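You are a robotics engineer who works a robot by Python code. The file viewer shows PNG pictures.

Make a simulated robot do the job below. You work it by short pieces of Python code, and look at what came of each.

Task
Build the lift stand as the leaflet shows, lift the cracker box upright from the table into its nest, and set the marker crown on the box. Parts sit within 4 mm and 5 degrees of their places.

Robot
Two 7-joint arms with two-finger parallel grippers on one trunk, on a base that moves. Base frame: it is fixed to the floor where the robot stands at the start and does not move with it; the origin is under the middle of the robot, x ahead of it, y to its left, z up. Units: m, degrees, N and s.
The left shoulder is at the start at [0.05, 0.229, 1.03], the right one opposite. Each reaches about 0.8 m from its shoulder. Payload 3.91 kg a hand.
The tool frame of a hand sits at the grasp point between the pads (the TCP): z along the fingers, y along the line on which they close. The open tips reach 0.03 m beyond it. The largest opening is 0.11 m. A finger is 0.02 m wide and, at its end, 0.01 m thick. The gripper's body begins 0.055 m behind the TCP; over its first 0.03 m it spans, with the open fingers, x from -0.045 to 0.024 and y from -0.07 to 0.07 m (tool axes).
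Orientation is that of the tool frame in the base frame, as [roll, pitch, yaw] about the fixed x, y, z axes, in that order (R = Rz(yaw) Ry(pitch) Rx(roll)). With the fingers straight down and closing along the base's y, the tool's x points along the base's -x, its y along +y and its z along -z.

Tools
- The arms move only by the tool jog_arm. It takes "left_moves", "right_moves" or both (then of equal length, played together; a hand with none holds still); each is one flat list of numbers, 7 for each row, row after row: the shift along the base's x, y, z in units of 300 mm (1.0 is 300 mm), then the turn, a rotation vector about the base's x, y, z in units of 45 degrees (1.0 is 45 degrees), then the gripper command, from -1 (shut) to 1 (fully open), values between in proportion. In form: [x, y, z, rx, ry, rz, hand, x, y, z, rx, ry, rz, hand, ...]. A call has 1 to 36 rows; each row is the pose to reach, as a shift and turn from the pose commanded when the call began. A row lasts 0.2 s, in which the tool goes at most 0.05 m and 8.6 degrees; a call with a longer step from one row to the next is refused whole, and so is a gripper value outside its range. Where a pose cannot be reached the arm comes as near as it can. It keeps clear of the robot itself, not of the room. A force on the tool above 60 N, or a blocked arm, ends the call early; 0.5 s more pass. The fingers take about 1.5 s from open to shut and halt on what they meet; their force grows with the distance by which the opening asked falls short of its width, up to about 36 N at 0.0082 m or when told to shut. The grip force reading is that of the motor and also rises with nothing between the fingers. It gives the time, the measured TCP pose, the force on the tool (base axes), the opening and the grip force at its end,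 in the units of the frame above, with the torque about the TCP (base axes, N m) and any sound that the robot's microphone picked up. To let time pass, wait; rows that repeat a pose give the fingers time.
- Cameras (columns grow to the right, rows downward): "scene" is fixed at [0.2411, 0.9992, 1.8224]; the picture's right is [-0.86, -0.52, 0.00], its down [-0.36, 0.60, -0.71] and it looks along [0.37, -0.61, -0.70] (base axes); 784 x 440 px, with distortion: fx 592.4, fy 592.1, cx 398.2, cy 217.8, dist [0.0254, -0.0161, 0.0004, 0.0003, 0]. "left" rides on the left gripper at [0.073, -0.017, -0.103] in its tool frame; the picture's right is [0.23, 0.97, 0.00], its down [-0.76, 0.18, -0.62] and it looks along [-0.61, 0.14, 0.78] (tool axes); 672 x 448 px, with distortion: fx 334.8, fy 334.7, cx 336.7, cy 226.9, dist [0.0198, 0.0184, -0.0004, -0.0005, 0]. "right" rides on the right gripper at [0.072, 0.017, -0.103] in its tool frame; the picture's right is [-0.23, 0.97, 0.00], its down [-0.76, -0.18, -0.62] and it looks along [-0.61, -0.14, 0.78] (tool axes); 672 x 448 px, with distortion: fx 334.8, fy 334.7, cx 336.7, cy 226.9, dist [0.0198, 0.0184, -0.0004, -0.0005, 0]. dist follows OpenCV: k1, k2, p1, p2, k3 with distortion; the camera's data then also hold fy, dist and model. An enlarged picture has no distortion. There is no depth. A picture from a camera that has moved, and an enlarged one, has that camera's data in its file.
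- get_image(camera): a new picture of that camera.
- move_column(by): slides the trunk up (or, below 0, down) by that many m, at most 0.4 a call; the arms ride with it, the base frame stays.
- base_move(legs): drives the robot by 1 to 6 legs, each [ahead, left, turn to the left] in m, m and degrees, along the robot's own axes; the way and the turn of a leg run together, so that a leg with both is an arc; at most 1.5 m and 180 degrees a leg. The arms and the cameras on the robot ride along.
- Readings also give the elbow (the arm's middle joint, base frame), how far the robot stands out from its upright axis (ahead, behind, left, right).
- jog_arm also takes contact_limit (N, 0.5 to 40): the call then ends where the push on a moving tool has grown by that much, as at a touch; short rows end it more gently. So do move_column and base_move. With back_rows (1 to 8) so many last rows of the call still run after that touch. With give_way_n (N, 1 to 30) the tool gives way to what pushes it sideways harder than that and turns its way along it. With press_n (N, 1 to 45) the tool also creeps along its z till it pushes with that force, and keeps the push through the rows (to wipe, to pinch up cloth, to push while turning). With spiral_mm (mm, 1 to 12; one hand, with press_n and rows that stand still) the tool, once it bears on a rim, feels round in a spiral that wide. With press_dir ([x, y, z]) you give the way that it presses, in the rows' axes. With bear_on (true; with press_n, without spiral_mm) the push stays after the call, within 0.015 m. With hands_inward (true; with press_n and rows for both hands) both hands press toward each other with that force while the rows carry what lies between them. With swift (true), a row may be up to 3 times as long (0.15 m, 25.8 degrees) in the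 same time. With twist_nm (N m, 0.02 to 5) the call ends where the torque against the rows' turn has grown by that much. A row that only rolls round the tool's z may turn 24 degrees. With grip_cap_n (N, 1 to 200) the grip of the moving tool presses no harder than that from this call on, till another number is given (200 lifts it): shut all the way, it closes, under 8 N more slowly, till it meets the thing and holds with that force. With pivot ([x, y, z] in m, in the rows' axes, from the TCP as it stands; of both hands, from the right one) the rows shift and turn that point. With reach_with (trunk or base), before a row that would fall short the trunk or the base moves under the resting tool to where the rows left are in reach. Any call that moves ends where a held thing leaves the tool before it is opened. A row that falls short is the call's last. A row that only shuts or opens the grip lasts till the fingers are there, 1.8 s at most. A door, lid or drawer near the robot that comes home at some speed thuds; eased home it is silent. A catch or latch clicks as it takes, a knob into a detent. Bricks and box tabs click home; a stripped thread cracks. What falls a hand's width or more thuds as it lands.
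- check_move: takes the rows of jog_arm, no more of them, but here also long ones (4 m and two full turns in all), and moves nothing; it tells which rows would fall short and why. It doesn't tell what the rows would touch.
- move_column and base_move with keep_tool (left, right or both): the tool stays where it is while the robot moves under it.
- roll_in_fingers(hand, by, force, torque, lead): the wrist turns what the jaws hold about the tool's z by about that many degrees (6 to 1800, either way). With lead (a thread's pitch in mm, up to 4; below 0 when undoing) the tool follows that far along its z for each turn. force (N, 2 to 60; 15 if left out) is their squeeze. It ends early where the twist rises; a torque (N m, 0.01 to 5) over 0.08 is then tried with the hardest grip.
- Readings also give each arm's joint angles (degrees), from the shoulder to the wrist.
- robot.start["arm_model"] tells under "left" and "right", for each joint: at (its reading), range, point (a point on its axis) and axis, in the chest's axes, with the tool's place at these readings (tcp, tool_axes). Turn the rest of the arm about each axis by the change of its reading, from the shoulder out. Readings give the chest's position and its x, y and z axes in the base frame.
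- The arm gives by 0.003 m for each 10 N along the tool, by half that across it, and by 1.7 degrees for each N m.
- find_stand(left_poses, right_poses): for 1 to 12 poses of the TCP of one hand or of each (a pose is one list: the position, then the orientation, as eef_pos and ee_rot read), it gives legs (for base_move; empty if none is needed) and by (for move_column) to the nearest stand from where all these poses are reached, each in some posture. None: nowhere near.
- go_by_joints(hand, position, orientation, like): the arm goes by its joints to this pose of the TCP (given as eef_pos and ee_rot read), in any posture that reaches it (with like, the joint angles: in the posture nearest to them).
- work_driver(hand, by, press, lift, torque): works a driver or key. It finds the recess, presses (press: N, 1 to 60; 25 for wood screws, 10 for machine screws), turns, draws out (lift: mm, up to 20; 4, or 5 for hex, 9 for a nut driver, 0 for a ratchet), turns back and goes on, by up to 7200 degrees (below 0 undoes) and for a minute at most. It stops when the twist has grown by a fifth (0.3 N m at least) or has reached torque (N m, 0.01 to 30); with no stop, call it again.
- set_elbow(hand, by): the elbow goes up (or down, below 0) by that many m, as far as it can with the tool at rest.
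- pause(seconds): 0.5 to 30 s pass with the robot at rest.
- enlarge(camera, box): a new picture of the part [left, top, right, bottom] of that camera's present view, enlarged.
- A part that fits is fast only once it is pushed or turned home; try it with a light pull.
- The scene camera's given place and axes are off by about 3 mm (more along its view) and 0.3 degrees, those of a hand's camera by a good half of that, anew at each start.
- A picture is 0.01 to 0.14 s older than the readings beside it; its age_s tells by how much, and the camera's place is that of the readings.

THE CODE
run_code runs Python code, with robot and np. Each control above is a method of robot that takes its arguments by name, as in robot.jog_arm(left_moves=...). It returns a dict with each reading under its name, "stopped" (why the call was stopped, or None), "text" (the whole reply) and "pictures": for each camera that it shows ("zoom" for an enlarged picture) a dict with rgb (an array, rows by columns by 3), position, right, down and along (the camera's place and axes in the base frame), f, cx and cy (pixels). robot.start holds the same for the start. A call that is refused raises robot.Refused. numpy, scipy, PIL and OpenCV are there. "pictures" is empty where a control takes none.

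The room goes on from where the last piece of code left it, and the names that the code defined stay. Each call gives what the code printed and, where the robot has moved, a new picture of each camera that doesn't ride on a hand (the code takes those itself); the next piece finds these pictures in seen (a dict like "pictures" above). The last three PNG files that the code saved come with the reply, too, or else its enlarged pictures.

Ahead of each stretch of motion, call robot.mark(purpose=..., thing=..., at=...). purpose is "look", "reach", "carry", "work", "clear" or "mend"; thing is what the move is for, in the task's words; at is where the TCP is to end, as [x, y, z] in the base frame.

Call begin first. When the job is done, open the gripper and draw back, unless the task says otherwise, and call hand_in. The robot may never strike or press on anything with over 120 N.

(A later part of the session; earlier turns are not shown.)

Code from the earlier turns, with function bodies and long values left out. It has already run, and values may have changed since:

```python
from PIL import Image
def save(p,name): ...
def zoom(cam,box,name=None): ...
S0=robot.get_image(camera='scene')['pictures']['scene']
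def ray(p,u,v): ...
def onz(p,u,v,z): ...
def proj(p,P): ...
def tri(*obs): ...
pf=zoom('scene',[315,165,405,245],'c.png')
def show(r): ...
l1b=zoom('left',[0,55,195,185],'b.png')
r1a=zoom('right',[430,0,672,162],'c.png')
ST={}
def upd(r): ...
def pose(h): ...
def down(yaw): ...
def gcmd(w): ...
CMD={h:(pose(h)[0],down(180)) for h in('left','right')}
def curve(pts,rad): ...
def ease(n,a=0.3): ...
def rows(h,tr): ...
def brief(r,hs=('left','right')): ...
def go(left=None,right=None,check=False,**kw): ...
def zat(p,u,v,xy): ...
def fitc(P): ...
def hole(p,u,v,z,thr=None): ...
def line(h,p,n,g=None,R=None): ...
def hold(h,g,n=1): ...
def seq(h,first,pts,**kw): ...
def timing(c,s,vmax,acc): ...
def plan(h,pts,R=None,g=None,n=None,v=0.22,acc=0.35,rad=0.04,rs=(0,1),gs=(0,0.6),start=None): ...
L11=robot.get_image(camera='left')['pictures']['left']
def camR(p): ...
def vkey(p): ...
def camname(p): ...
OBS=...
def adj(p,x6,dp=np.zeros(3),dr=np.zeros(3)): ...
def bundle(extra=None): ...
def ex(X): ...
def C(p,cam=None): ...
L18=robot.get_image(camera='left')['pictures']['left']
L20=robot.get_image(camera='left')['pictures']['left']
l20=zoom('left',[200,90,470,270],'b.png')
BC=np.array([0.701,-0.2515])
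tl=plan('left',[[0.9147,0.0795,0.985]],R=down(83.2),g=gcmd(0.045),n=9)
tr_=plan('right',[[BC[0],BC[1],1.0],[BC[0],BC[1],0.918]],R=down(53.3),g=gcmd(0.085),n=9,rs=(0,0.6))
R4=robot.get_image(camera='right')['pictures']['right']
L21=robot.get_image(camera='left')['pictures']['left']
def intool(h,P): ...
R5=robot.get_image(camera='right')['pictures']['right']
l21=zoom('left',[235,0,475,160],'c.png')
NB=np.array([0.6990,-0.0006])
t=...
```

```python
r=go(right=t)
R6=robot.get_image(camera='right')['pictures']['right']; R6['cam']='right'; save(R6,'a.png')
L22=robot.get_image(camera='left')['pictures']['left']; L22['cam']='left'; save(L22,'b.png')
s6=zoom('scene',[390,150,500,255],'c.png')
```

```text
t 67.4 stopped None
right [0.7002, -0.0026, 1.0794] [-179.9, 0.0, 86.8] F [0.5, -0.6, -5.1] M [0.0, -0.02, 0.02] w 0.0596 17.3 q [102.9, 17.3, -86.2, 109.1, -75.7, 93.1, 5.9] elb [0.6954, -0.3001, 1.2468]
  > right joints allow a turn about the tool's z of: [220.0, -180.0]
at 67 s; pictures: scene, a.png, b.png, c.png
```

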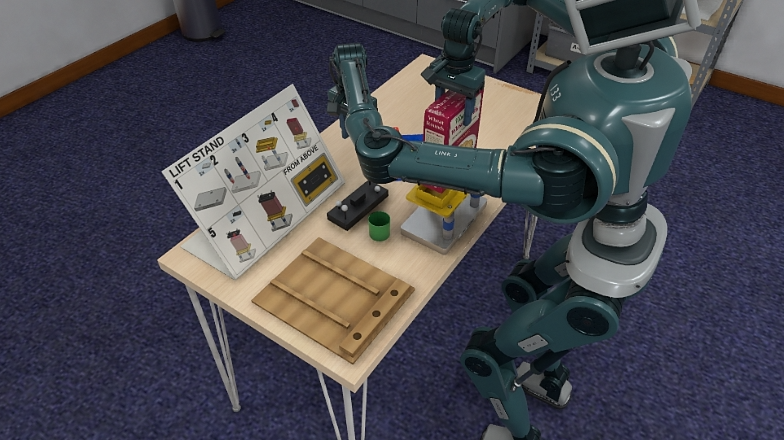

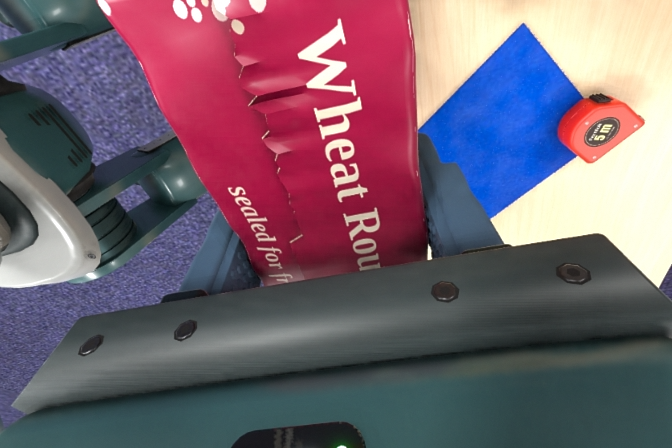

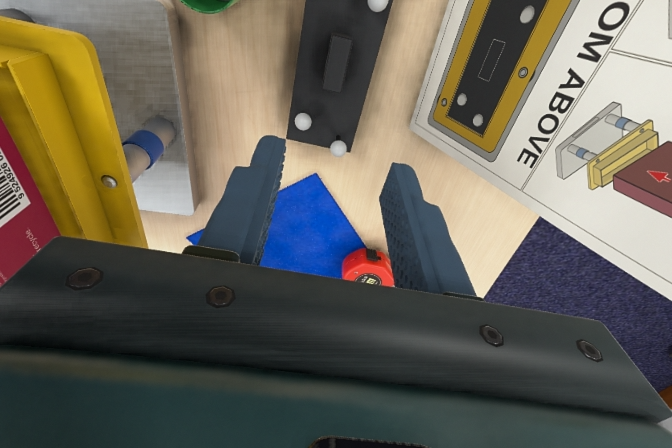

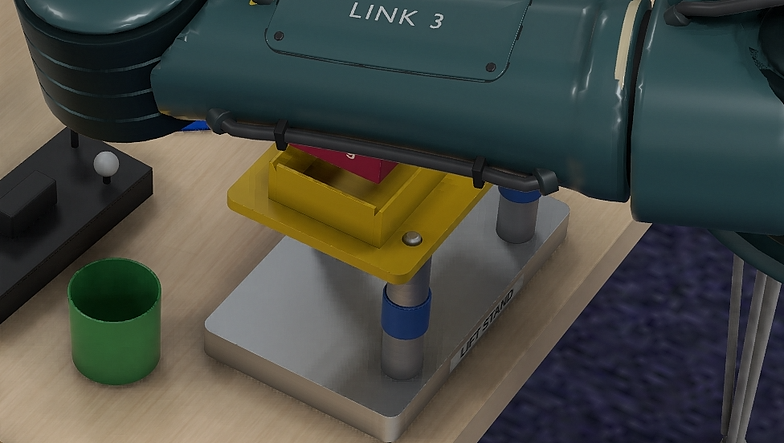

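```python
s7=zoom('scene',[410,175,470,215],'a.png')
l22=zoom('left',[0,30,150,260],'b.png'); l22['cam']='left'
print('box corner',onz(C(s6),378,184,0.8997),'nest top FL',onz(C(s6),376,209,0.889),'BL',onz(C(s6),273,165,0.889),'pin',onz(C(s6),412,236,0.864))
```

```text
box corner [0.6746 0.0805 0.8997] nest top FL [0.671  0.0884 0.889 ] BL [0.7372 0.0864 0.889 ] pin [0.6548 0.073  0.864 ]
at 67 s; pictures: a.png, b.png
```

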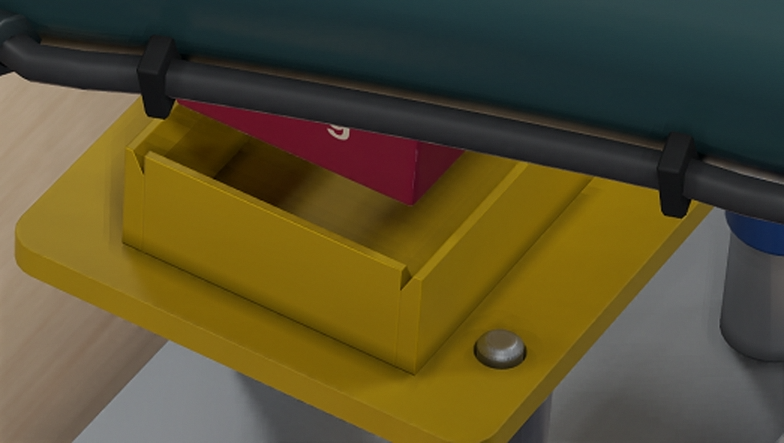

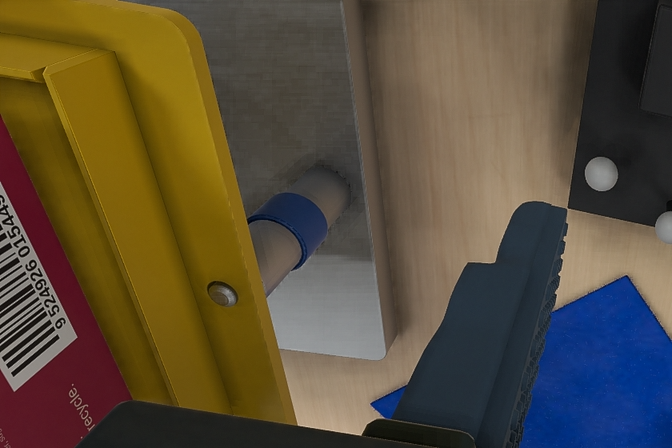

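```python
print(onz(C(s7),412,205,0.8997),onz(C(s7),417,279,0.889),onz(C(s7),125,150,0.889))
p=CMD['right'][0]
t=[(np.array([p[0],p[1],z]),CMD['right'][1],-1.0) for z in np.arange(1.075,1.032,-0.005)]
r=go(right=t,contact_limit=8)
s8=zoom('scene',[410,175,470,215],'a.png')
l23=zoom('left',[0,30,150,260],'b.png')
R7=robot.get_image(camera='right')['pictures']['right']; R7['cam']='right'; save(R7,'c.png')
```

```text
[0.6745 0.0802 0.8997] [0.6678 0.0892 0.889 ] [0.74   0.0859 0.889 ]
t 69.8 stopped stopped in row 9 (right hand): the force on the tool changed by as much as was asked; the commanded pose now lies on the row's line, as far along as the tool got
right [0.6993, -0.0022, 1.0426] [-179.9, 0.1, 86.9] F [-0.7, 0.3, -3.9] M [-0.03, 0.0, -0.01] w 0.0596 17.2 q [100.1, 17.5, -90.0, 110.9, -79.8, 89.5, 6.6] elb [0.6951, -0.3039, 1.2343]
  > right joints allow a turn about the tool's z of: [220.0, -180.0]
  > stopped in row 9 (right hand): the force on the tool changed by as much as was asked; the commanded pose now lies on the row's line, as far along as the tool got
at 70 s; pictures: scene, a.png, b.png, c.png
```

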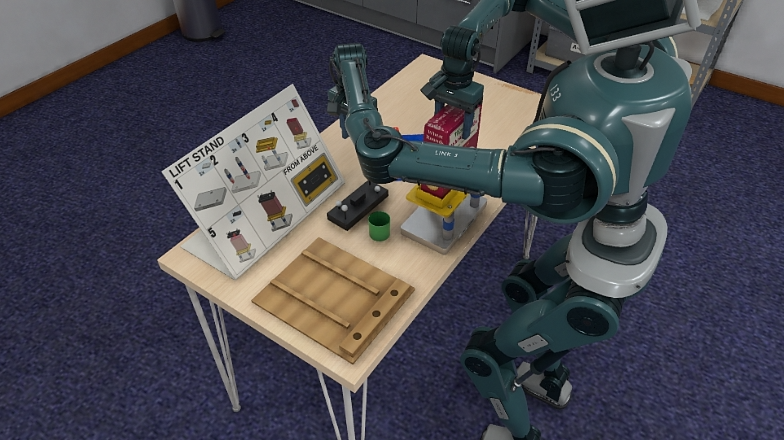

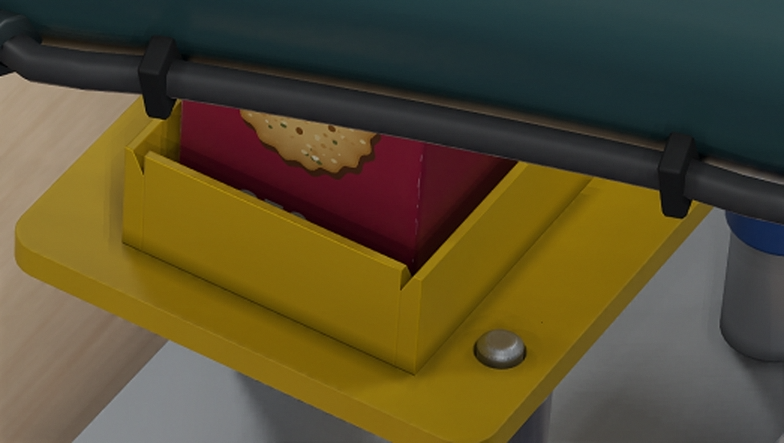

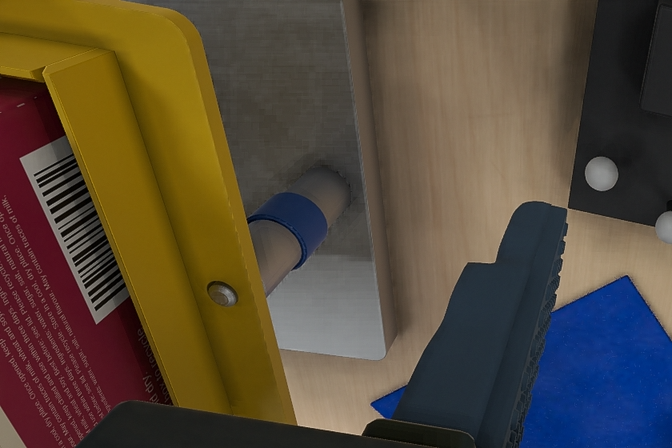

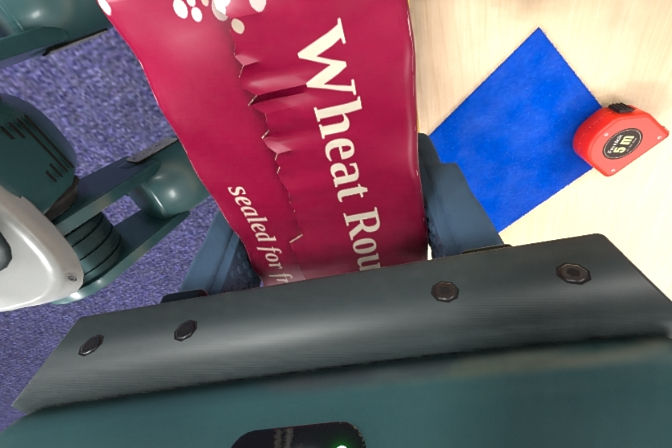

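```python
CMD['right']=(np.array([0.6994,-0.0018,1.042]),CMD['right'][1])
p=CMD['right'][0].copy(); Rr=CMD['right'][1]
robot.mark(purpose='clear',thing='cracker box',at=[p[0],p[1],1.135])
q=p+[0,0,-0.0015]
r=go(right=seq('right',[(q,Rr,-1.0),(q,Rr,gcmd(0.085))],[[p[0],p[1],1.135]],n=5))
R8=robot.get_image(camera='right')['pictures']['right']; R8['cam']='right'; save(R8,'a.png')
r8=zoom('right',[190,0,530,270],'b.png'); r8['cam']='right'
s9=zoom('scene',[400,80,500,220],'c.png')
```

```text
t 72.0 stopped None
right [0.6977, -0.0018, 1.1364] [-179.9, 0.1, 86.9] F [0.6, 0.3, 0.1] M [-0.01, -0.01, -0.04] w 0.0857 0.1 q [108.2, 16.4, -81.6, 105.0, -69.3, 98.2, 4.6] elb [0.6883, -0.2982, 1.2762]
  > right joints allow a turn about the tool's z of: [220.0, -180.0]
at 72 s; pictures: scene, a.png, b.png, c.png
```

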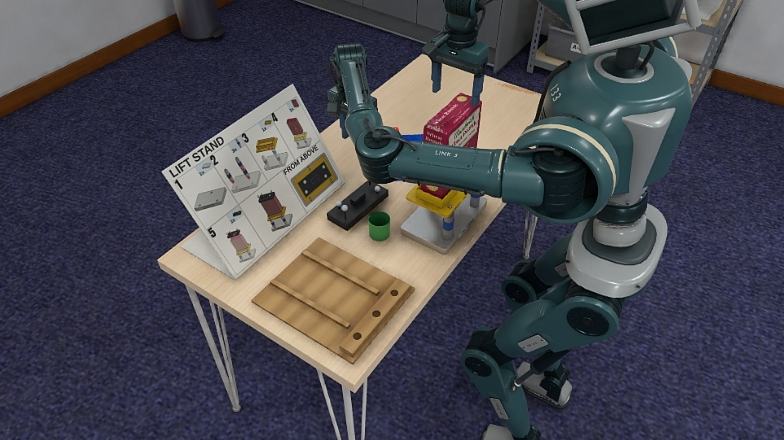

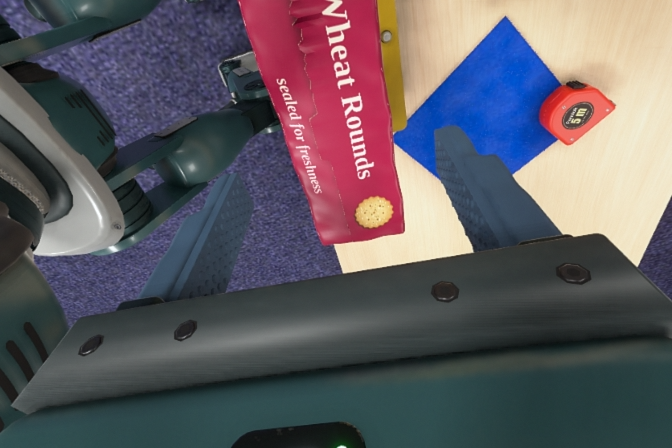

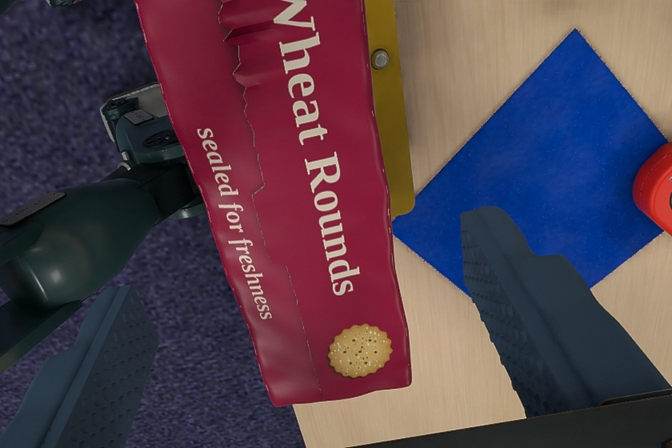

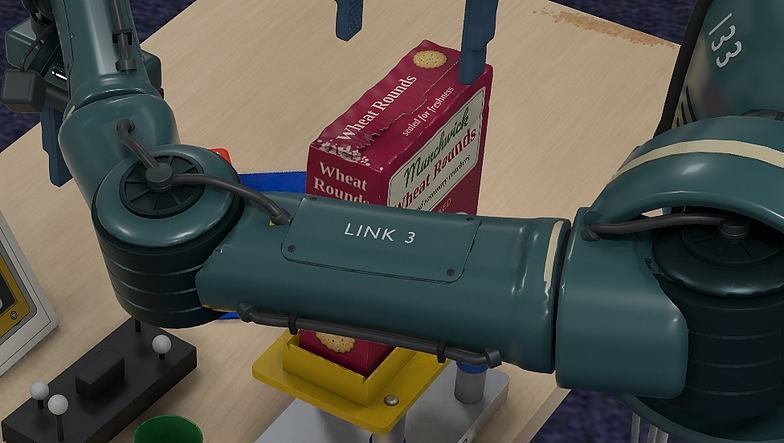

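```python
s10=zoom('scene',[415,88,495,148],'a.png')
OBS.update({
 'short2':[(L11,333,247),(pf,487,131),(L18,603,93.5),(L20,573,80),(l21,190,334)],
 'med':[(pf,444,66),(L18,644,132),(L20,608,115),(l21,289,410)],
 'short':[(l1b,234,428),(r1a,351,397),(pf,273,212),(l21,399,4)],
 'crFR':[(l21,144,383),(pf,549,138)],
 'crBR':[(l21,322,421),(pf,437,83)],
 'hFL':[(l21,273,95),(l1b,146,353),(r1a,302,351),(pf,359,201)],
 'hBL':[(l21,330,107),(l1b,151,384),(r1a,296,380),(pf,337,188)],
 'hFR':[(l21,245,243),(l1b,32,321),(pf,422,153)],
 'hBR':[(l21,296,254),(l1b,38,352),(pf,402,141)],
 'logo2':[(r8,360,351),(s9,430,59)],
 'BR2':[(r8,410,385),(s9,425,40)],
 'tB':[(L11,336,152),(l20,533,108),(l22,226,297),(r8,380,59)],
})
X=bundle(ex)
H=np.array([X[k] for k in('hFL','hFR','hBR','hBL')]); print('handle',H.mean(0))
for z in (1.066,1.069):
  print(z,[onz(C(r8),*q,z) for q in [(274,405),(410,385),(135,0),(366,0)]])
  print([onz(C(s9),*q,z) for q in [(310,145),(369,166),(492,67),(425,40)]])
print('crown edges',[onz(C(l21),*q,0.758) for q in [(144,383),(198,0),(322,421),(440,0)]])
```

```text
left [ 0.4308 -0.2008  2.4188] [-0.1681  0.044   0.0588]
right [ 0.1859  0.2452 -0.9198] [-0.0535 -0.0964  0.0595]
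scene [-3.9076 -0.3972 -4.8875] [-0.236   0.2393 -0.136 ]
rms 0.5764183563419519 3.8557095200465787
pinA [0.6755 0.2916 0.8651]
pinB [0.6795 0.3612 0.8652]
pinC [0.6833 0.4309 0.8652]
nL [0.7349 0.428  0.761 ]
nR [0.7277 0.2883 0.761 ]
wFR [0.7387 0.2715 0.7905]
wBR [0.8107 0.2676 0.7903]
tall [0.9057 0.1519 0.7977]
short [0.9414 0.1287 0.7771]
short2 [0.8883 0.0274 0.774 ]
crFL [0.8914 0.1684 0.757 ]
hA [ 0.6476 -0.0672  0.7575]
hB [ 0.7472 -0.0028  0.7575]
hC [0.6555 0.0724 0.7576]
tA [ 0.6474 -0.0665  0.8641]
logo [ 0.6754 -0.304   0.9456]
bBR [ 0.677  -0.3322  0.9438]
bFR [ 0.6303 -0.2993  0.9407]
bBL [ 0.7684 -0.2061  0.9469]
bFL [ 0.7229 -0.1728  0.9481]
bFLb [ 0.7258 -0.1692  0.7402]
med [0.9242 0.0094 0.7863]
tB [ 0.7487 -0.0031  0.8617]
crFR [ 0.871  -0.0002  0.7565]
crBR [ 0.9394 -0.0083  0.7555]
hFL [0.9095 0.1025 0.7778]
hBL [0.9253 0.1009 0.7777]
hFR [0.9044 0.0604 0.7776]
hBR [0.9201 0.058  0.7768]
logo2 [ 0.7063 -0.0567  1.0694]
BR2 [ 0.7219 -0.0807  1.067 ]
handle [0.9148 0.0804 0.7775]
1.066 [array([ 0.6652, -0.0764,  1.066 ]), array([ 0.7214, -0.0815,  1.066 ]), array([0.6736, 0.0681, 1.066 ]), array([0.7313, 0.0512, 1.066 ])]
[array([0.7314, 0.0746, 1.066 ]), array([0.6859, 0.0747, 1.066 ]), array([ 0.6658, -0.0757,  1.066 ]), array([ 0.7226, -0.0819,  1.066 ])]
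1.069 [array([ 0.6661, -0.0739,  1.069 ]), array([ 0.7214, -0.0789,  1.069 ]), array([0.6744, 0.0681, 1.069 ]), array([0.7311, 0.0515, 1.069 ])]
[array([0.7295, 0.0783, 1.069 ]), array([0.6841, 0.0784, 1.069 ]), array([ 0.6641, -0.0714,  1.069 ]), array([ 0.7208, -0.0776,  1.069 ])]
crown edges [array([0.8715, 0.0012, 0.758 ]), array([0.8853, 0.1217, 0.758 ]), array([ 0.939 , -0.0069,  0.758 ]), array([0.9554, 0.1293, 0.758 ])]
at 72 s; pictures: a.png
```

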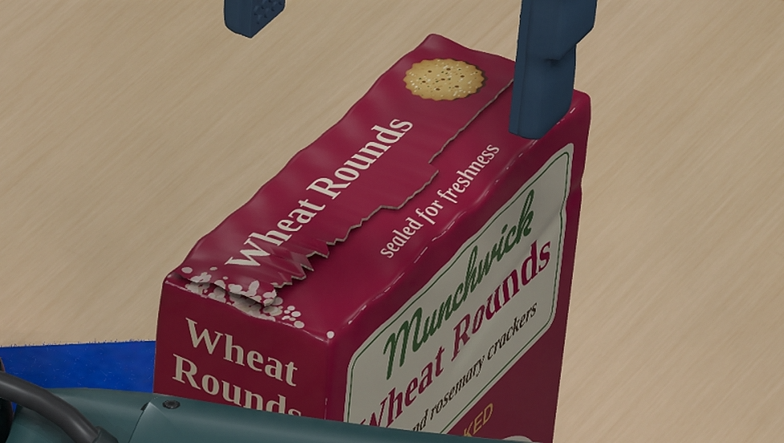

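```python
for z in (1.067,1.069):
    T2=np.array([onz(C(s10),*q,z) for q in [(163,279),(330,335),(590,93),(431,33)]]); print(T2,T2.mean(0))
CMD['right']=(np.array([0.6985,-0.0018,1.1357]),CMD['right'][1])
robot.mark(purpose='reach',thing='marker crown',at=[0.915,0.0802,0.793])
tr_=plan('right',[[0.66,-0.30,1.135]],g=1.0,n=11)
tl=plan('left',[[0.915,0.0802,0.90],[0.915,0.0802,0.793]],g=gcmd(0.038),n=11)
go(tl,tr_,check=True)
r=go(tl,tr_)
L24=robot.get_image(camera='left')['pictures']['left']; L24['cam']='left'; save(L24,'a.png')
l24=zoom('left',[230,80,450,270],'b.png'); l24['cam']='left'
```

```text
[[ 0.7312  0.0757  1.067 ]
 [ 0.6769  0.0744  1.067 ]
 [ 0.666  -0.0768  1.067 ]
 [ 0.7228 -0.0811  1.067 ]] [ 0.6992 -0.0019  1.067 ]
[[ 0.7299  0.0782  1.069 ]
 [ 0.6758  0.0768  1.069 ]
 [ 0.6649 -0.0739  1.069 ]
 [ 0.7216 -0.0783  1.069 ]] [0.698  0.0007 1.069 ]
11 rows: every row is in reach
t 74.7 stopped None
left [0.9154, 0.0795, 0.794] [180.0, 0.3, 83.2] F [-0.1, 0.1, 0.0] M [0.02, -0.02, 0.04] w 0.0386 0.0 q [67.1, 9.2, -84.6, 49.7, 71.6, -76.6, -55.3] elb [0.6847, 0.2614, 1.0576]
right [0.6593, -0.2998, 1.1363] [-179.9, -0.2, 86.8] F [-0.3, 0.2, 0.0] M [-0.03, 0.0, 0.0] w 0.1098 0.0 q [107.9, 75.2, -76.9, 127.1, -66.7, 110.6, -29.9] elb [0.4913, -0.5219, 1.2131]
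  > left joints allow a turn about the tool's z of: [110.0, -230.0]
  > right joints allow a turn about the tool's z of: [200.0, -140.0]
at 75 s; pictures: scene, a.png, b.png
```

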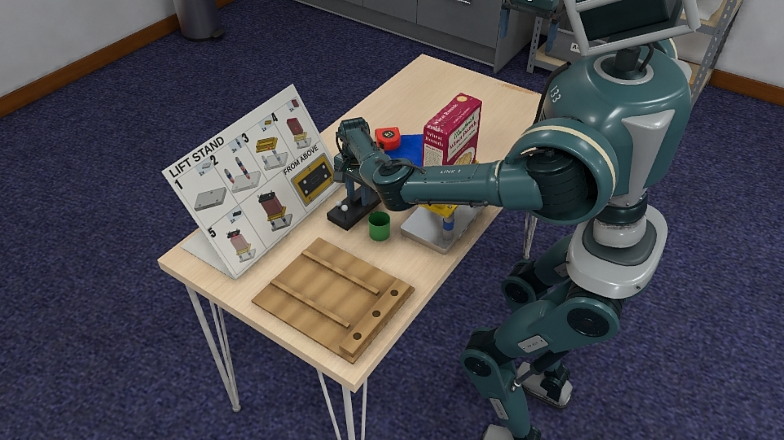

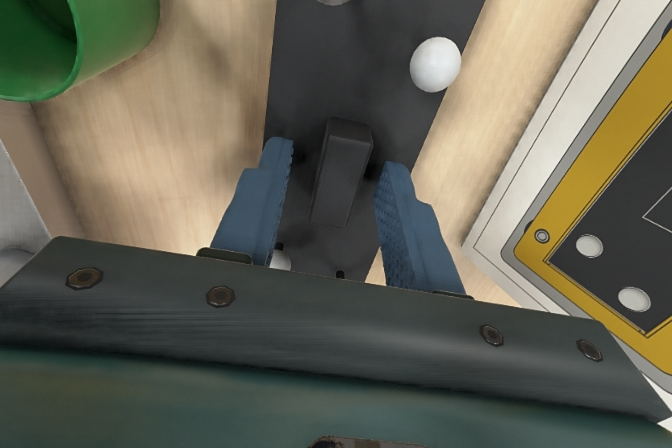

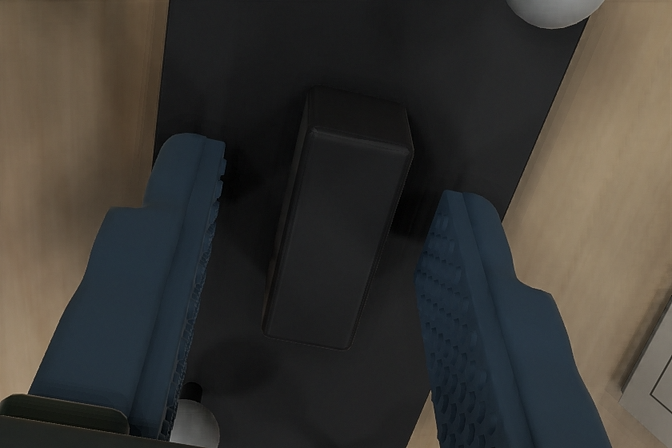

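```python
r=go(hold('left',-1.0,1),grip_cap_n=28)
L25=robot.get_image(camera='left')['pictures']['left']; L25['cam']='left'; save(L25,'a.png')
l25=zoom('left',[230,0,500,280],'b.png'); l25['cam']='left'
P25=pose('left')
print('handle in tool',[intool('left',onz(C(l24),*q,0.778)) for q in [(311,130),(412,149),(263,335),(349,350)]])
t=plan('left',[[0.915,0.0802,0.93],[0.87,0.05,1.145],[0.78,-0.005,1.145]],R=down(86.8),rad=[0.08,0.07],rs=(0.3,0.9))
print(np.array([x[0] for x in t]))
go(t,check=True)
```

```text
t 75.7 stopped None
left [0.9155, 0.0794, 0.7939] [180.0, 0.3, 83.2] F [0.2, 0.1, -0.7] M [-0.01, 0.0, 0.0] w 0.0174 24.1 q [67.1, 9.2, -84.6, 49.7, 71.6, -76.6, -55.3] elb [0.6847, 0.2614, 1.0576]
  > left joints allow a turn about the tool's z of: [110.0, -230.0]
handle in tool [array([ 0.0217, -0.007 ,  0.0158]), array([0.0223, 0.0093, 0.0158]), array([-0.0201, -0.0071,  0.016 ]), array([-0.0199,  0.0096,  0.016 ])]
[[ 0.915   0.0802  0.7994]
 [ 0.915   0.0802  0.8188]
 [ 0.915   0.0802  0.8509]
 [ 0.9138  0.0794  0.8926]
 [ 0.9104  0.0771  0.9346]
 [ 0.9046  0.0732  0.9762]
 [ 0.8967  0.0679  1.0173]
 [ 0.8882  0.0622  1.0582]
 [ 0.8786  0.0559  1.0968]
 [ 0.863   0.046   1.1235]
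 [ 0.8407  0.0321  1.1394]
 [ 0.8146  0.0162  1.1449]
 [ 0.7954  0.0044  1.145 ]
 [ 0.7838 -0.0026  1.145 ]
 [ 0.78   -0.005   1.145 ]]
15 rows: every row is in reach
at 76 s; pictures: scene, a.png, b.png
```

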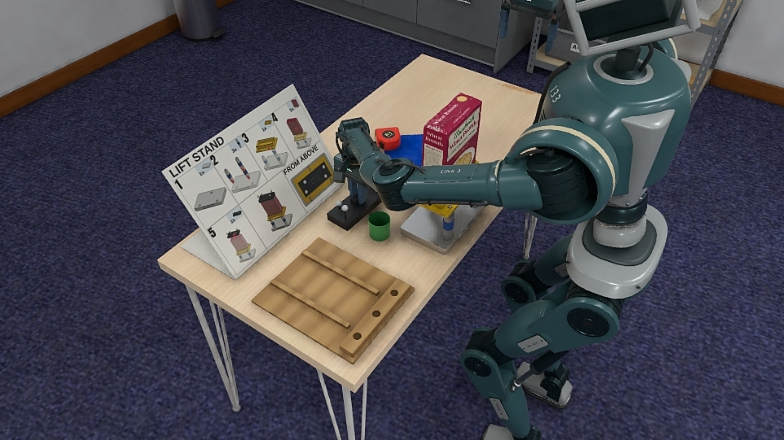

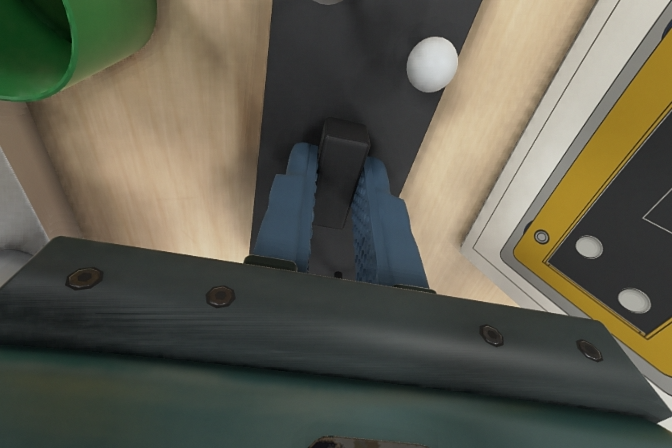

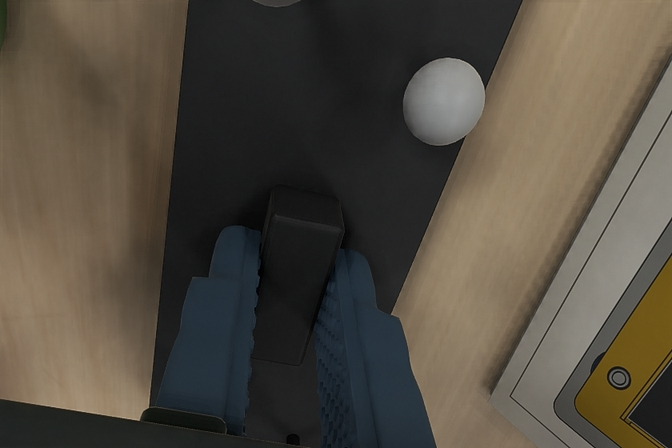

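```python
robot.mark(purpose='carry',thing='marker crown',at=[0.699,-0.001,1.109])
r=go(t)
L26=robot.get_image(camera='left')['pictures']['left']; L26['cam']='left'; save(L26,'a.png')
l26=zoom('left',[0,0,400,270],'b.png'); l26['cam']='left'
```

```text
t 79.2 stopped None
left [0.7802, -0.0052, 1.1467] [179.9, 0.2, 86.9] F [0.0, -0.3, -1.0] M [0.02, 0.01, 0.03] w 0.0173 23.1 q [106.2, 12.2, -81.9, 86.4, 105.4, -101.9, -16.3] elb [0.6929, 0.2737, 1.2675]
  > left joints allow a turn about the tool's z of: [150.0, -220.0]
at 79 s; pictures: scene, a.png, b.png
```

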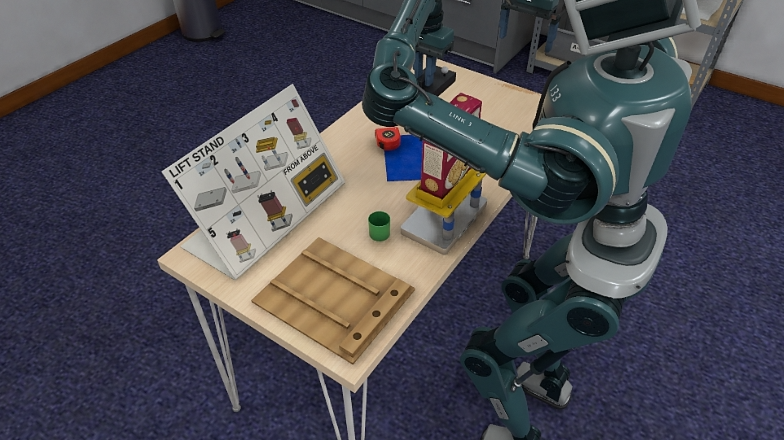

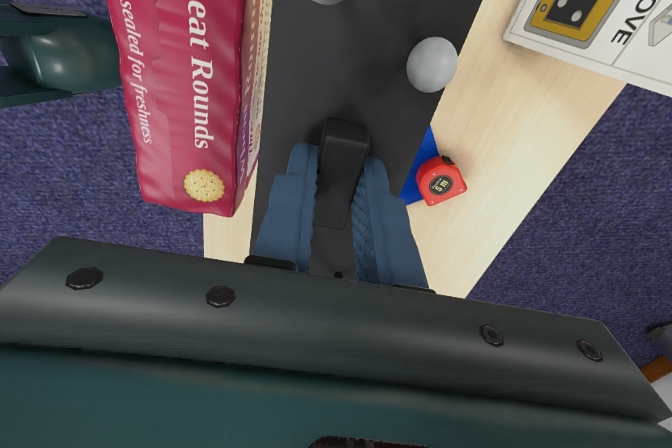

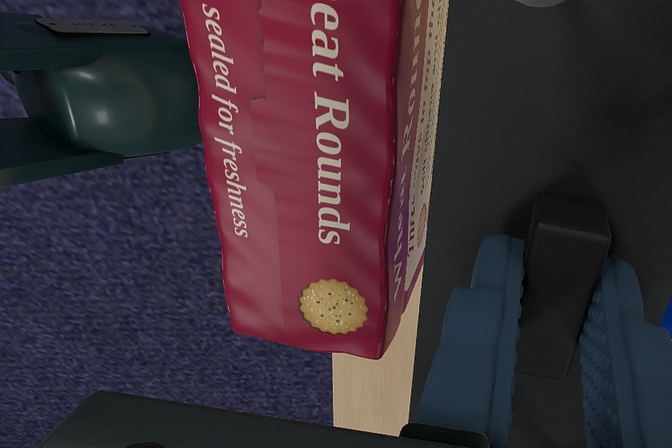

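```python
print('logo',tri((C(l26),333,306),(C(r8),360,351)),'BR',tri((C(l26),380,358),(C(r8),410,385)),'FR',tri((C(l26),232,332),(C(r8),274,405)))
print('logo S',tri((C(l26),333,306),(C(s10),444,79)))
for z in (1.066,1.068,1.07):
    Pq=[onz(C(l26),*q,z) for q in [(232,332),(380,358),(180,0),(402,0),(213,205),(392,205)]]
    print(z,np.array(Pq))
    print('  in tool',np.array([intool('left',x) for x in Pq])[:,:2].ravel())
zc=ST['left_eef_pos'][2]-0.036
print('crown edges in tool',[intool('left',onz(C(L26),*q,zc))[:2] for q in [(272,0),(252,240),(482,0),(401,195)]])
print('short ball in tool',intool('left',onz(C(L26),432,64.5,ST['left_eef_pos'][2]-0.0168)))
cen=np.array([0.9154,0.080]); print(down(83.2).inv().apply(X['short']-np.r_[cen,0.7939]))
```

```text
logo (array([ 0.7067, -0.0492,  1.0782]), [0.0007, 0.0007]) BR (array([ 0.7214, -0.0732,  1.0743]), [0.0009, 0.0009]) FR (array([ 0.6678, -0.0692,  1.0744]), [0.0001, 0.0001])
logo S (array([ 0.7047, -0.0528,  1.0721]), [0.0002, 0.0002])
1.066 [[ 0.6631 -0.0757  1.066 ]
 [ 0.7196 -0.0788  1.066 ]
 [ 0.6691  0.0349  1.066 ]
 [ 0.7279  0.0452  1.066 ]
 [ 0.6662 -0.0234  1.066 ]
 [ 0.7248 -0.0131  1.066 ]]
  in tool [-0.0765 -0.1132 -0.0765 -0.0566  0.0343 -0.1133  0.0478 -0.0551 -0.024
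 -0.113  -0.0106 -0.055 ]
1.068 [[ 0.6643 -0.0742  1.068 ]
 [ 0.7201 -0.0772  1.068 ]
 [ 0.6701  0.0353  1.068 ]
 [ 0.7283  0.0455  1.068 ]
 [ 0.6673 -0.0224  1.068 ]
 [ 0.7253 -0.0122  1.068 ]]
  in tool [-0.0749 -0.1122 -0.0748 -0.0562  0.0347 -0.1122  0.0481 -0.0547 -0.023
 -0.1119 -0.0097 -0.0546]
1.07 [[ 0.6654 -0.0726  1.07  ]
 [ 0.7206 -0.0755  1.07  ]
 [ 0.6712  0.0356  1.07  ]
 [ 0.7287  0.0457  1.07  ]
 [ 0.6684 -0.0214  1.07  ]
 [ 0.7257 -0.0113  1.07  ]]
  in tool [-0.0732 -0.1111 -0.0732 -0.0558  0.0351 -0.1112  0.0483 -0.0543 -0.0219
 -0.1109 -0.0088 -0.0542]
crown edges in tool [array([ 0.0559, -0.037 ]), array([-0.0537, -0.0362]), array([0.0715, 0.0317]), array([-0.0081,  0.0323])]
short ball in tool [0.0528 0.0175 0.0166]
[0.0515 0.02   0.0168]
at 79 s; pictures: none, as the robot has not moved
```

```python
l27=zoom('left',[230,0,500,280],'a.png'); l27['cam']='left'
l28=zoom('left',[280,105,400,245]); l28['cam']='left'
im=np.clip((l28['rgb']/255.)**0.6*330,0,255).astype(np.uint8); Image.fromarray(im).save('b.png')
pz=ST['left_eef_pos'][2]
for nm,cam in(('raw',l27),('cal',C(l27))):
    print(nm,[intool('left',onz(cam,*q,pz-0.036))[:2] for q in [(188,0),(150,408),(521,0),(393,315)]],'handle',[intool('left',onz(cam,*q,pz-0.016))[:2] for q in [(271,217),(344,230)]],'ball',intool('left',onz(cam,444,101,pz-0.0168))[:2])
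print(intool('left',l27['position']),pose('left')[1].inv().apply(l27['along']),intool('left',L26['position']),l27['rgb'].shape)
print(proj(L26,onz(l27,444,101,pz-0.0168)),proj(L26,onz(l27,188,0,pz-0.036)),proj(L26,onz(l27,521,0,pz-0.036)))
s11=zoom('scene',[400,40,500,120],'c.png')
```

```text
raw [array([ 0.0573, -0.0381]), array([-0.0657, -0.0379]), array([0.0734, 0.0312]), array([-0.0092,  0.0321])] handle [array([ 0.0221, -0.0121]), array([0.0228, 0.0053])] ball [0.0542 0.0172]
cal [array([ 0.056 , -0.0369]), array([-0.0655, -0.0367]), array([0.0718, 0.0314]), array([-0.0097,  0.0324])] handle [array([ 0.0214, -0.0113]), array([0.0221, 0.0058])] ball [0.0529 0.0176]
[ 0.0735 -0.0193 -0.1029] [-0.6066  0.1406  0.7826] [ 0.0735 -0.0193 -0.1029] (448, 672, 3)
[[432.2676  64.215 ]] [[272.2587  -0.1814]] [[481.8824  -1.3831]]
at 79 s; pictures: a.png, b.png, c.png
```

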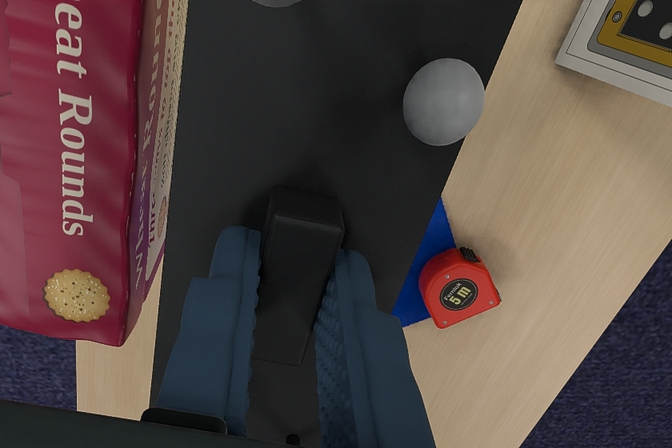

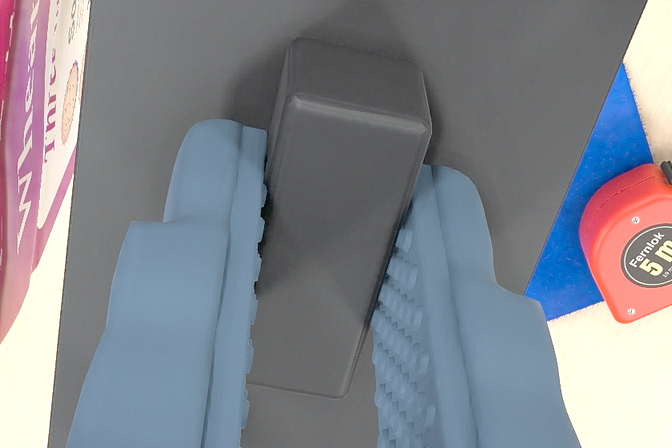

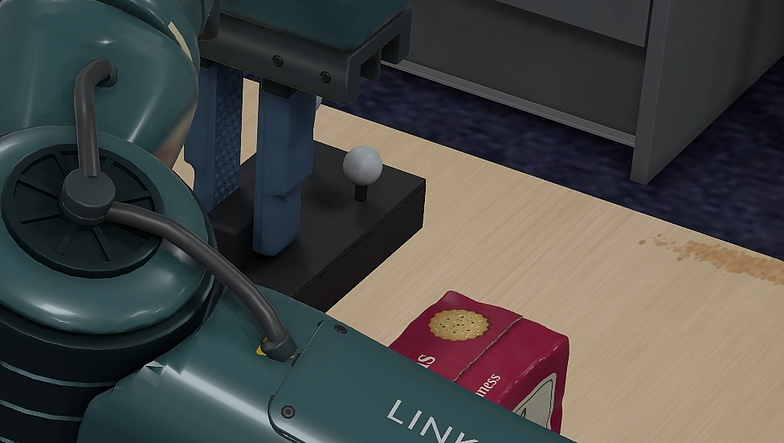

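```python
CT=np.array([0.699,-0.0003])
t=plan('left',[[CT[0],CT[1],1.145],[CT[0],CT[1],1.132]],rad=0.012,R=down(86.7))
r=go(t)
L29=robot.get_image(camera='left')['pictures']['left']; L29['cam']='left'; save(L29,'a.png')
s12=zoom('scene',[420,65,510,145],'b.png')
```

```text
t 80.9 stopped None
left [0.6985, 0.0008, 1.1329] [179.8, 0.1, 86.7] F [-0.1, -0.4, -0.8] M [-0.01, -0.01, 0.0] w 0.0173 23.9 q [106.9, 16.2, -81.1, 105.4, 109.4, -98.2, -1.5] elb [0.6908, 0.2967, 1.2724]
  > left joints allow a turn about the tool's z of: [170.0, -210.0]
at 81 s; pictures: scene, a.png, b.png
```

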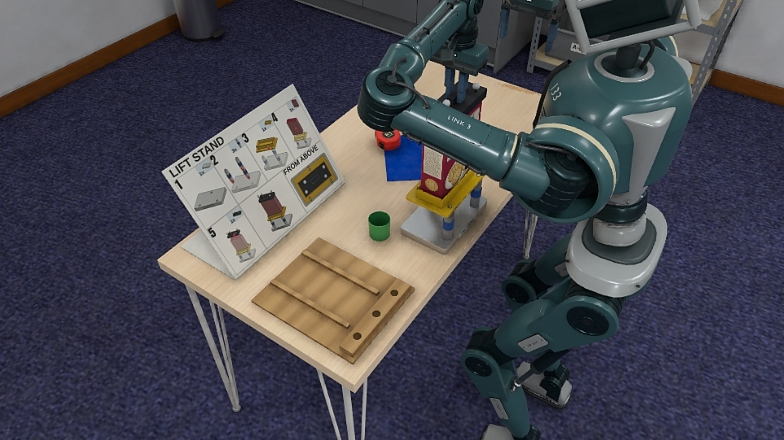

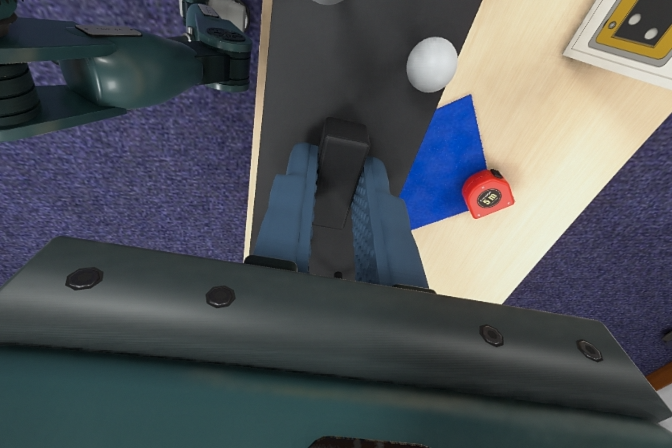

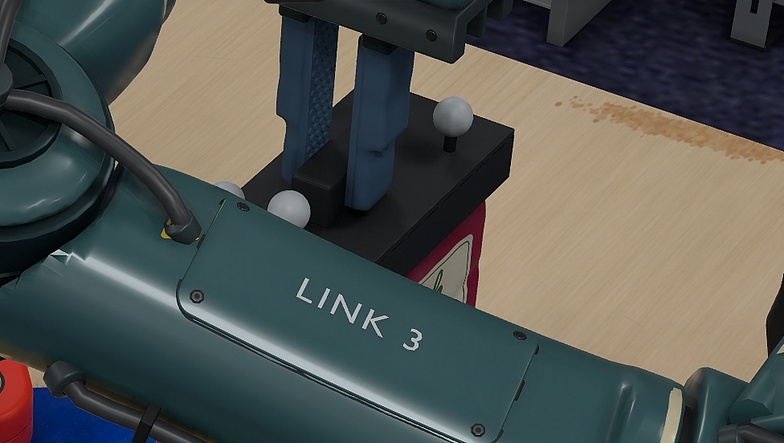

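```python
cr=onz(C(s12),514,130,1.0965); bx=onz(C(s10),590,93,1.065); print(cr,bx,down(86.7).inv().apply(cr-bx))
p=CMD['left'][0]+np.array([0,-0.0003,0])
t=[(np.array([p[0],p[1],z]),CMD['left'][1],-1.0) for z in np.arange(1.128,1.1005,-0.003)]
r=go(t,contact_limit=5)
L30=robot.get_image(camera='left')['pictures']['left']; save(L30,'a.png')
s13=zoom('scene',[420,65,510,145],'b.png')
```

```text
[ 0.6601 -0.0845  1.0965] [ 0.6671 -0.0796  1.065 ] [-0.0052 -0.0067 -0.0315]
t 83.5 stopped stopped in row 10 (left hand): the force on the tool changed by as much as was asked; the commanded pose now lies on the row's line, as far along as the tool got
left [0.6988, 0.0004, 1.1083] [179.8, 0.1, 86.7] F [-0.4, 0.2, -1.0] M [-0.05, -0.02, 0.01] w 0.0173 24.1 q [104.3, 16.5, -82.8, 107.4, 106.4, -96.2, -0.6] elb [0.6925, 0.2964, 1.2568]
  > left joints allow a turn about the tool's z of: [170.0, -210.0]
  > stopped in row 10 (left hand): the force on the tool changed by as much as was asked; the commanded pose now lies on the row's line, as far along as the tool got
at 84 s; pictures: scene, a.png, b.png
```

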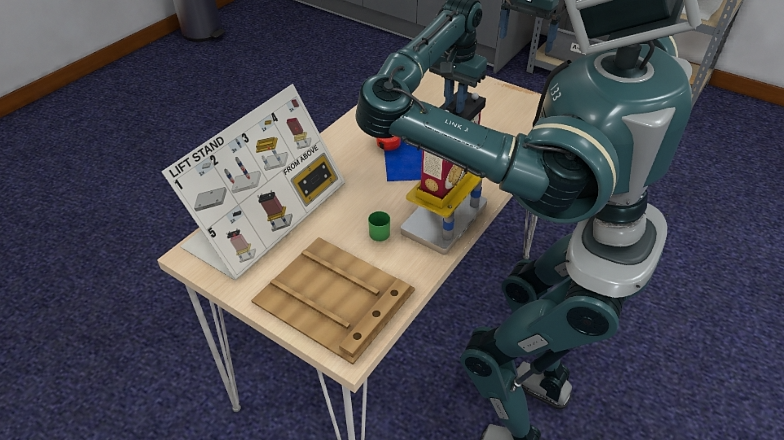

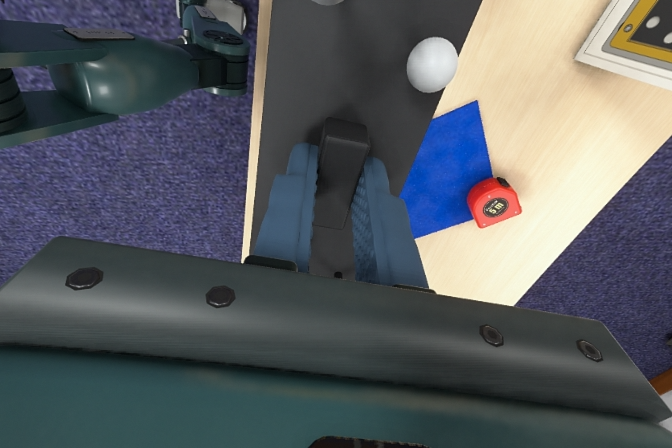

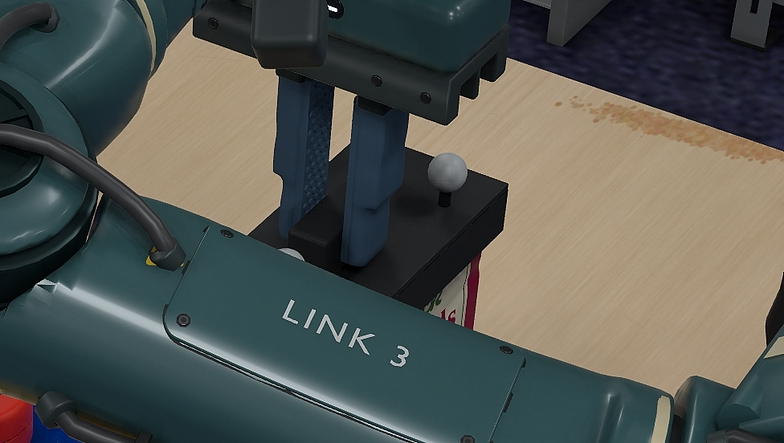

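```python
CMD['left']=(np.array([0.6988,-0.0002,1.1078]),CMD['left'][1])
p=CMD['left'][0].copy(); Rl=CMD['left'][1]
robot.mark(purpose='clear',thing='marker crown',at=[0.68,0.40,1.17])
q=p+[0,0,-0.001]
t=seq('left',[(q,Rl,-1.0),(q,Rl,gcmd(0.042))],[[p[0],p[1],1.19],[0.68,0.40,1.17]],rad=0.03,g=1.0,gs=(0.4,1.0))
print(np.array([x[0] for x in t])[:10])
go(t,check=True)
```

```text
[[ 0.6988 -0.0002  1.1068]
 [ 0.6988 -0.0002  1.1068]
 [ 0.6988 -0.0002  1.1131]
 [ 0.6988 -0.0002  1.1319]
 [ 0.6988 -0.0002  1.1593]
 [ 0.6986  0.0045  1.1787]
 [ 0.6979  0.0185  1.1877]
 [ 0.6967  0.0445  1.1878]
 [ 0.6949  0.0826  1.1859]
 [ 0.693   0.1242  1.1838]]
19 rows: every row is in reach
at 84 s; pictures: scene
```

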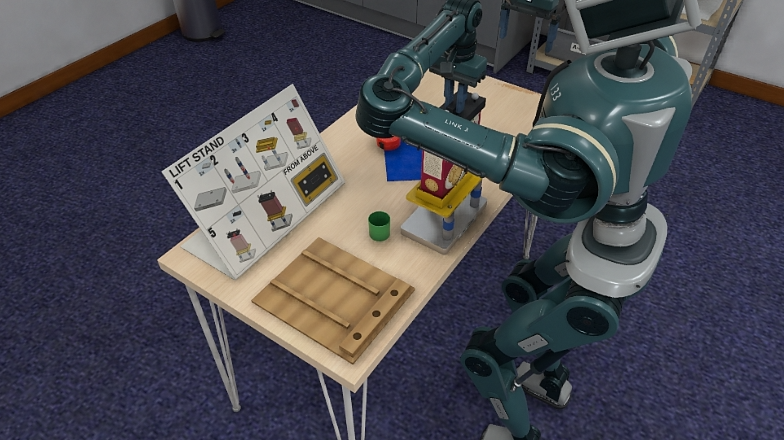

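```python
r=go(t)
L31=robot.get_image(camera='left')['pictures']['left']; L31['cam']='left'; save(L31,'a.png')
s14=zoom('scene',[385,85,515,175],'b.png')
s15=zoom('scene',[385,165,515,260],'c.png')
```

```text
t 88.2 stopped None
left [0.6799, 0.3991, 1.1686] [179.8, 0.2, 86.4] F [-0.4, 0.9, -1.0] M [0.02, 0.0, -0.01] w 0.1099 0.0 q [138.3, 82.0, -107.4, 112.7, 108.8, -114.9, -59.9] elb [0.4451, 0.5347, 1.2268]
  > left joints allow a turn about the tool's z of: [110.0, -230.0]
at 88 s; pictures: scene, a.png, b.png, c.png
```

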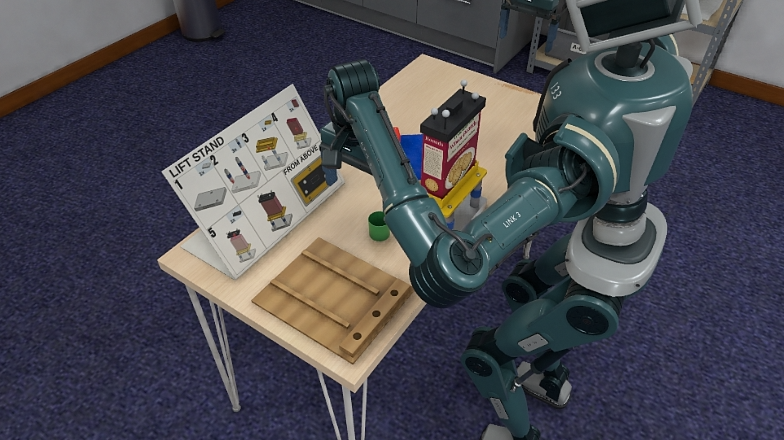

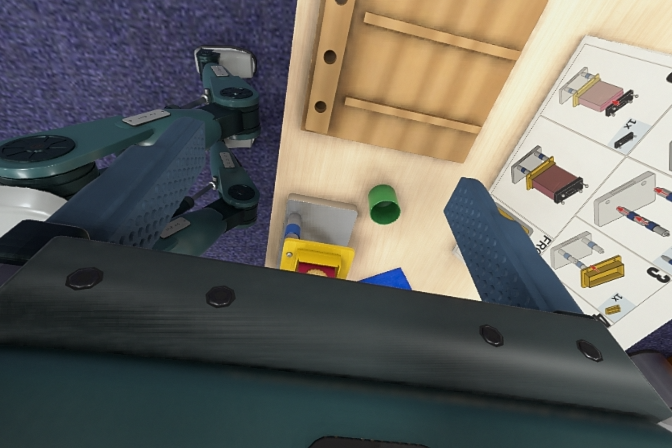

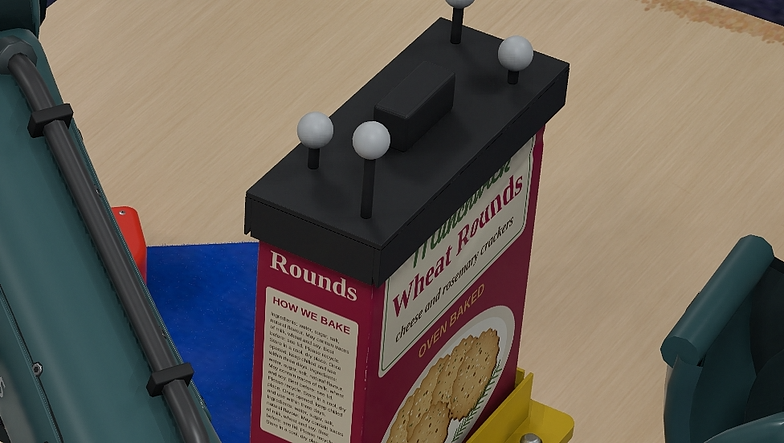

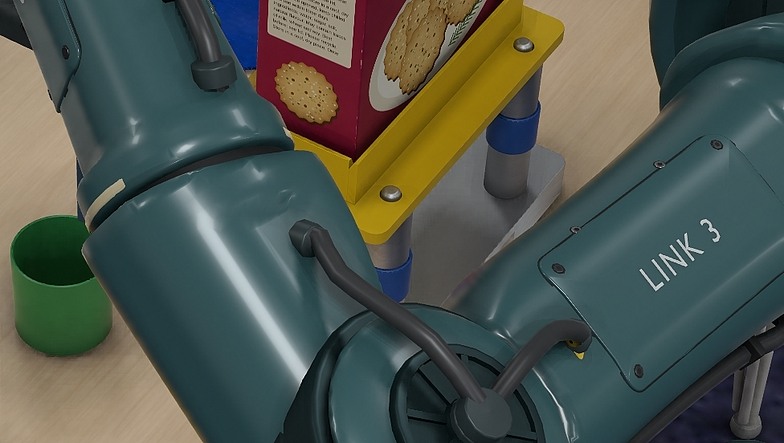

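```python
Q=np.array([onz(C(s14),*q,1.0715) for q in [(246,193),(381,249),(569,64),(441,17)]]); print(Q,Q.mean(0))
d=Q[0]-Q[3]+Q[1]-Q[2]; print('yaw',np.degrees(np.arctan2(d[1],d[0])),[round(np.linalg.norm(Q[i]-Q[(i+1)%4]),4) for i in range(4)])
print('pins',onz(C(s15),391,191,0.864),onz(C(s15),523,42,0.864),'nest centre',(X['hA']+X['hC'])/4+X['hB']/2)
l31=zoom('left',[260,175,420,282],'a.png')
```

```text
[[ 0.7377  0.0803  1.0715]
 [ 0.6686  0.0854  1.0715]
 [ 0.6599 -0.0848  1.0715]
 [ 0.7282 -0.0894  1.0715]] [ 0.6986 -0.0021  1.0715]
yaw 86.91186830120373 [np.float64(0.0693), np.float64(0.1705), np.float64(0.0684), np.float64(0.1699)]
pins [0.6547 0.0734 0.864 ] [ 0.6477 -0.0659  0.864 ] nest centre [ 0.6994 -0.0001  0.7575]
at 88 s; pictures: a.png
```

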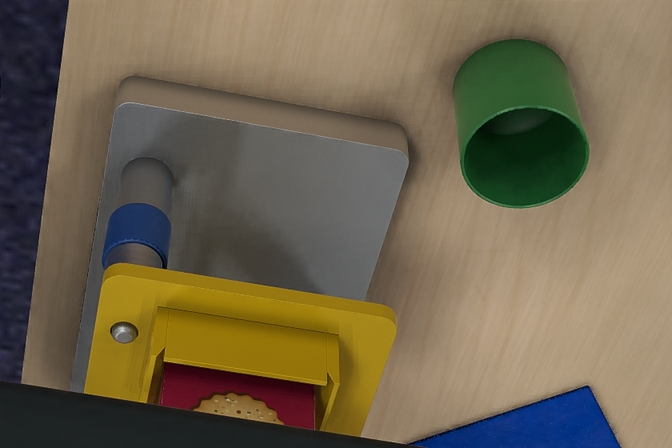

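Request:
hand_in()

```text
Handed in.
```

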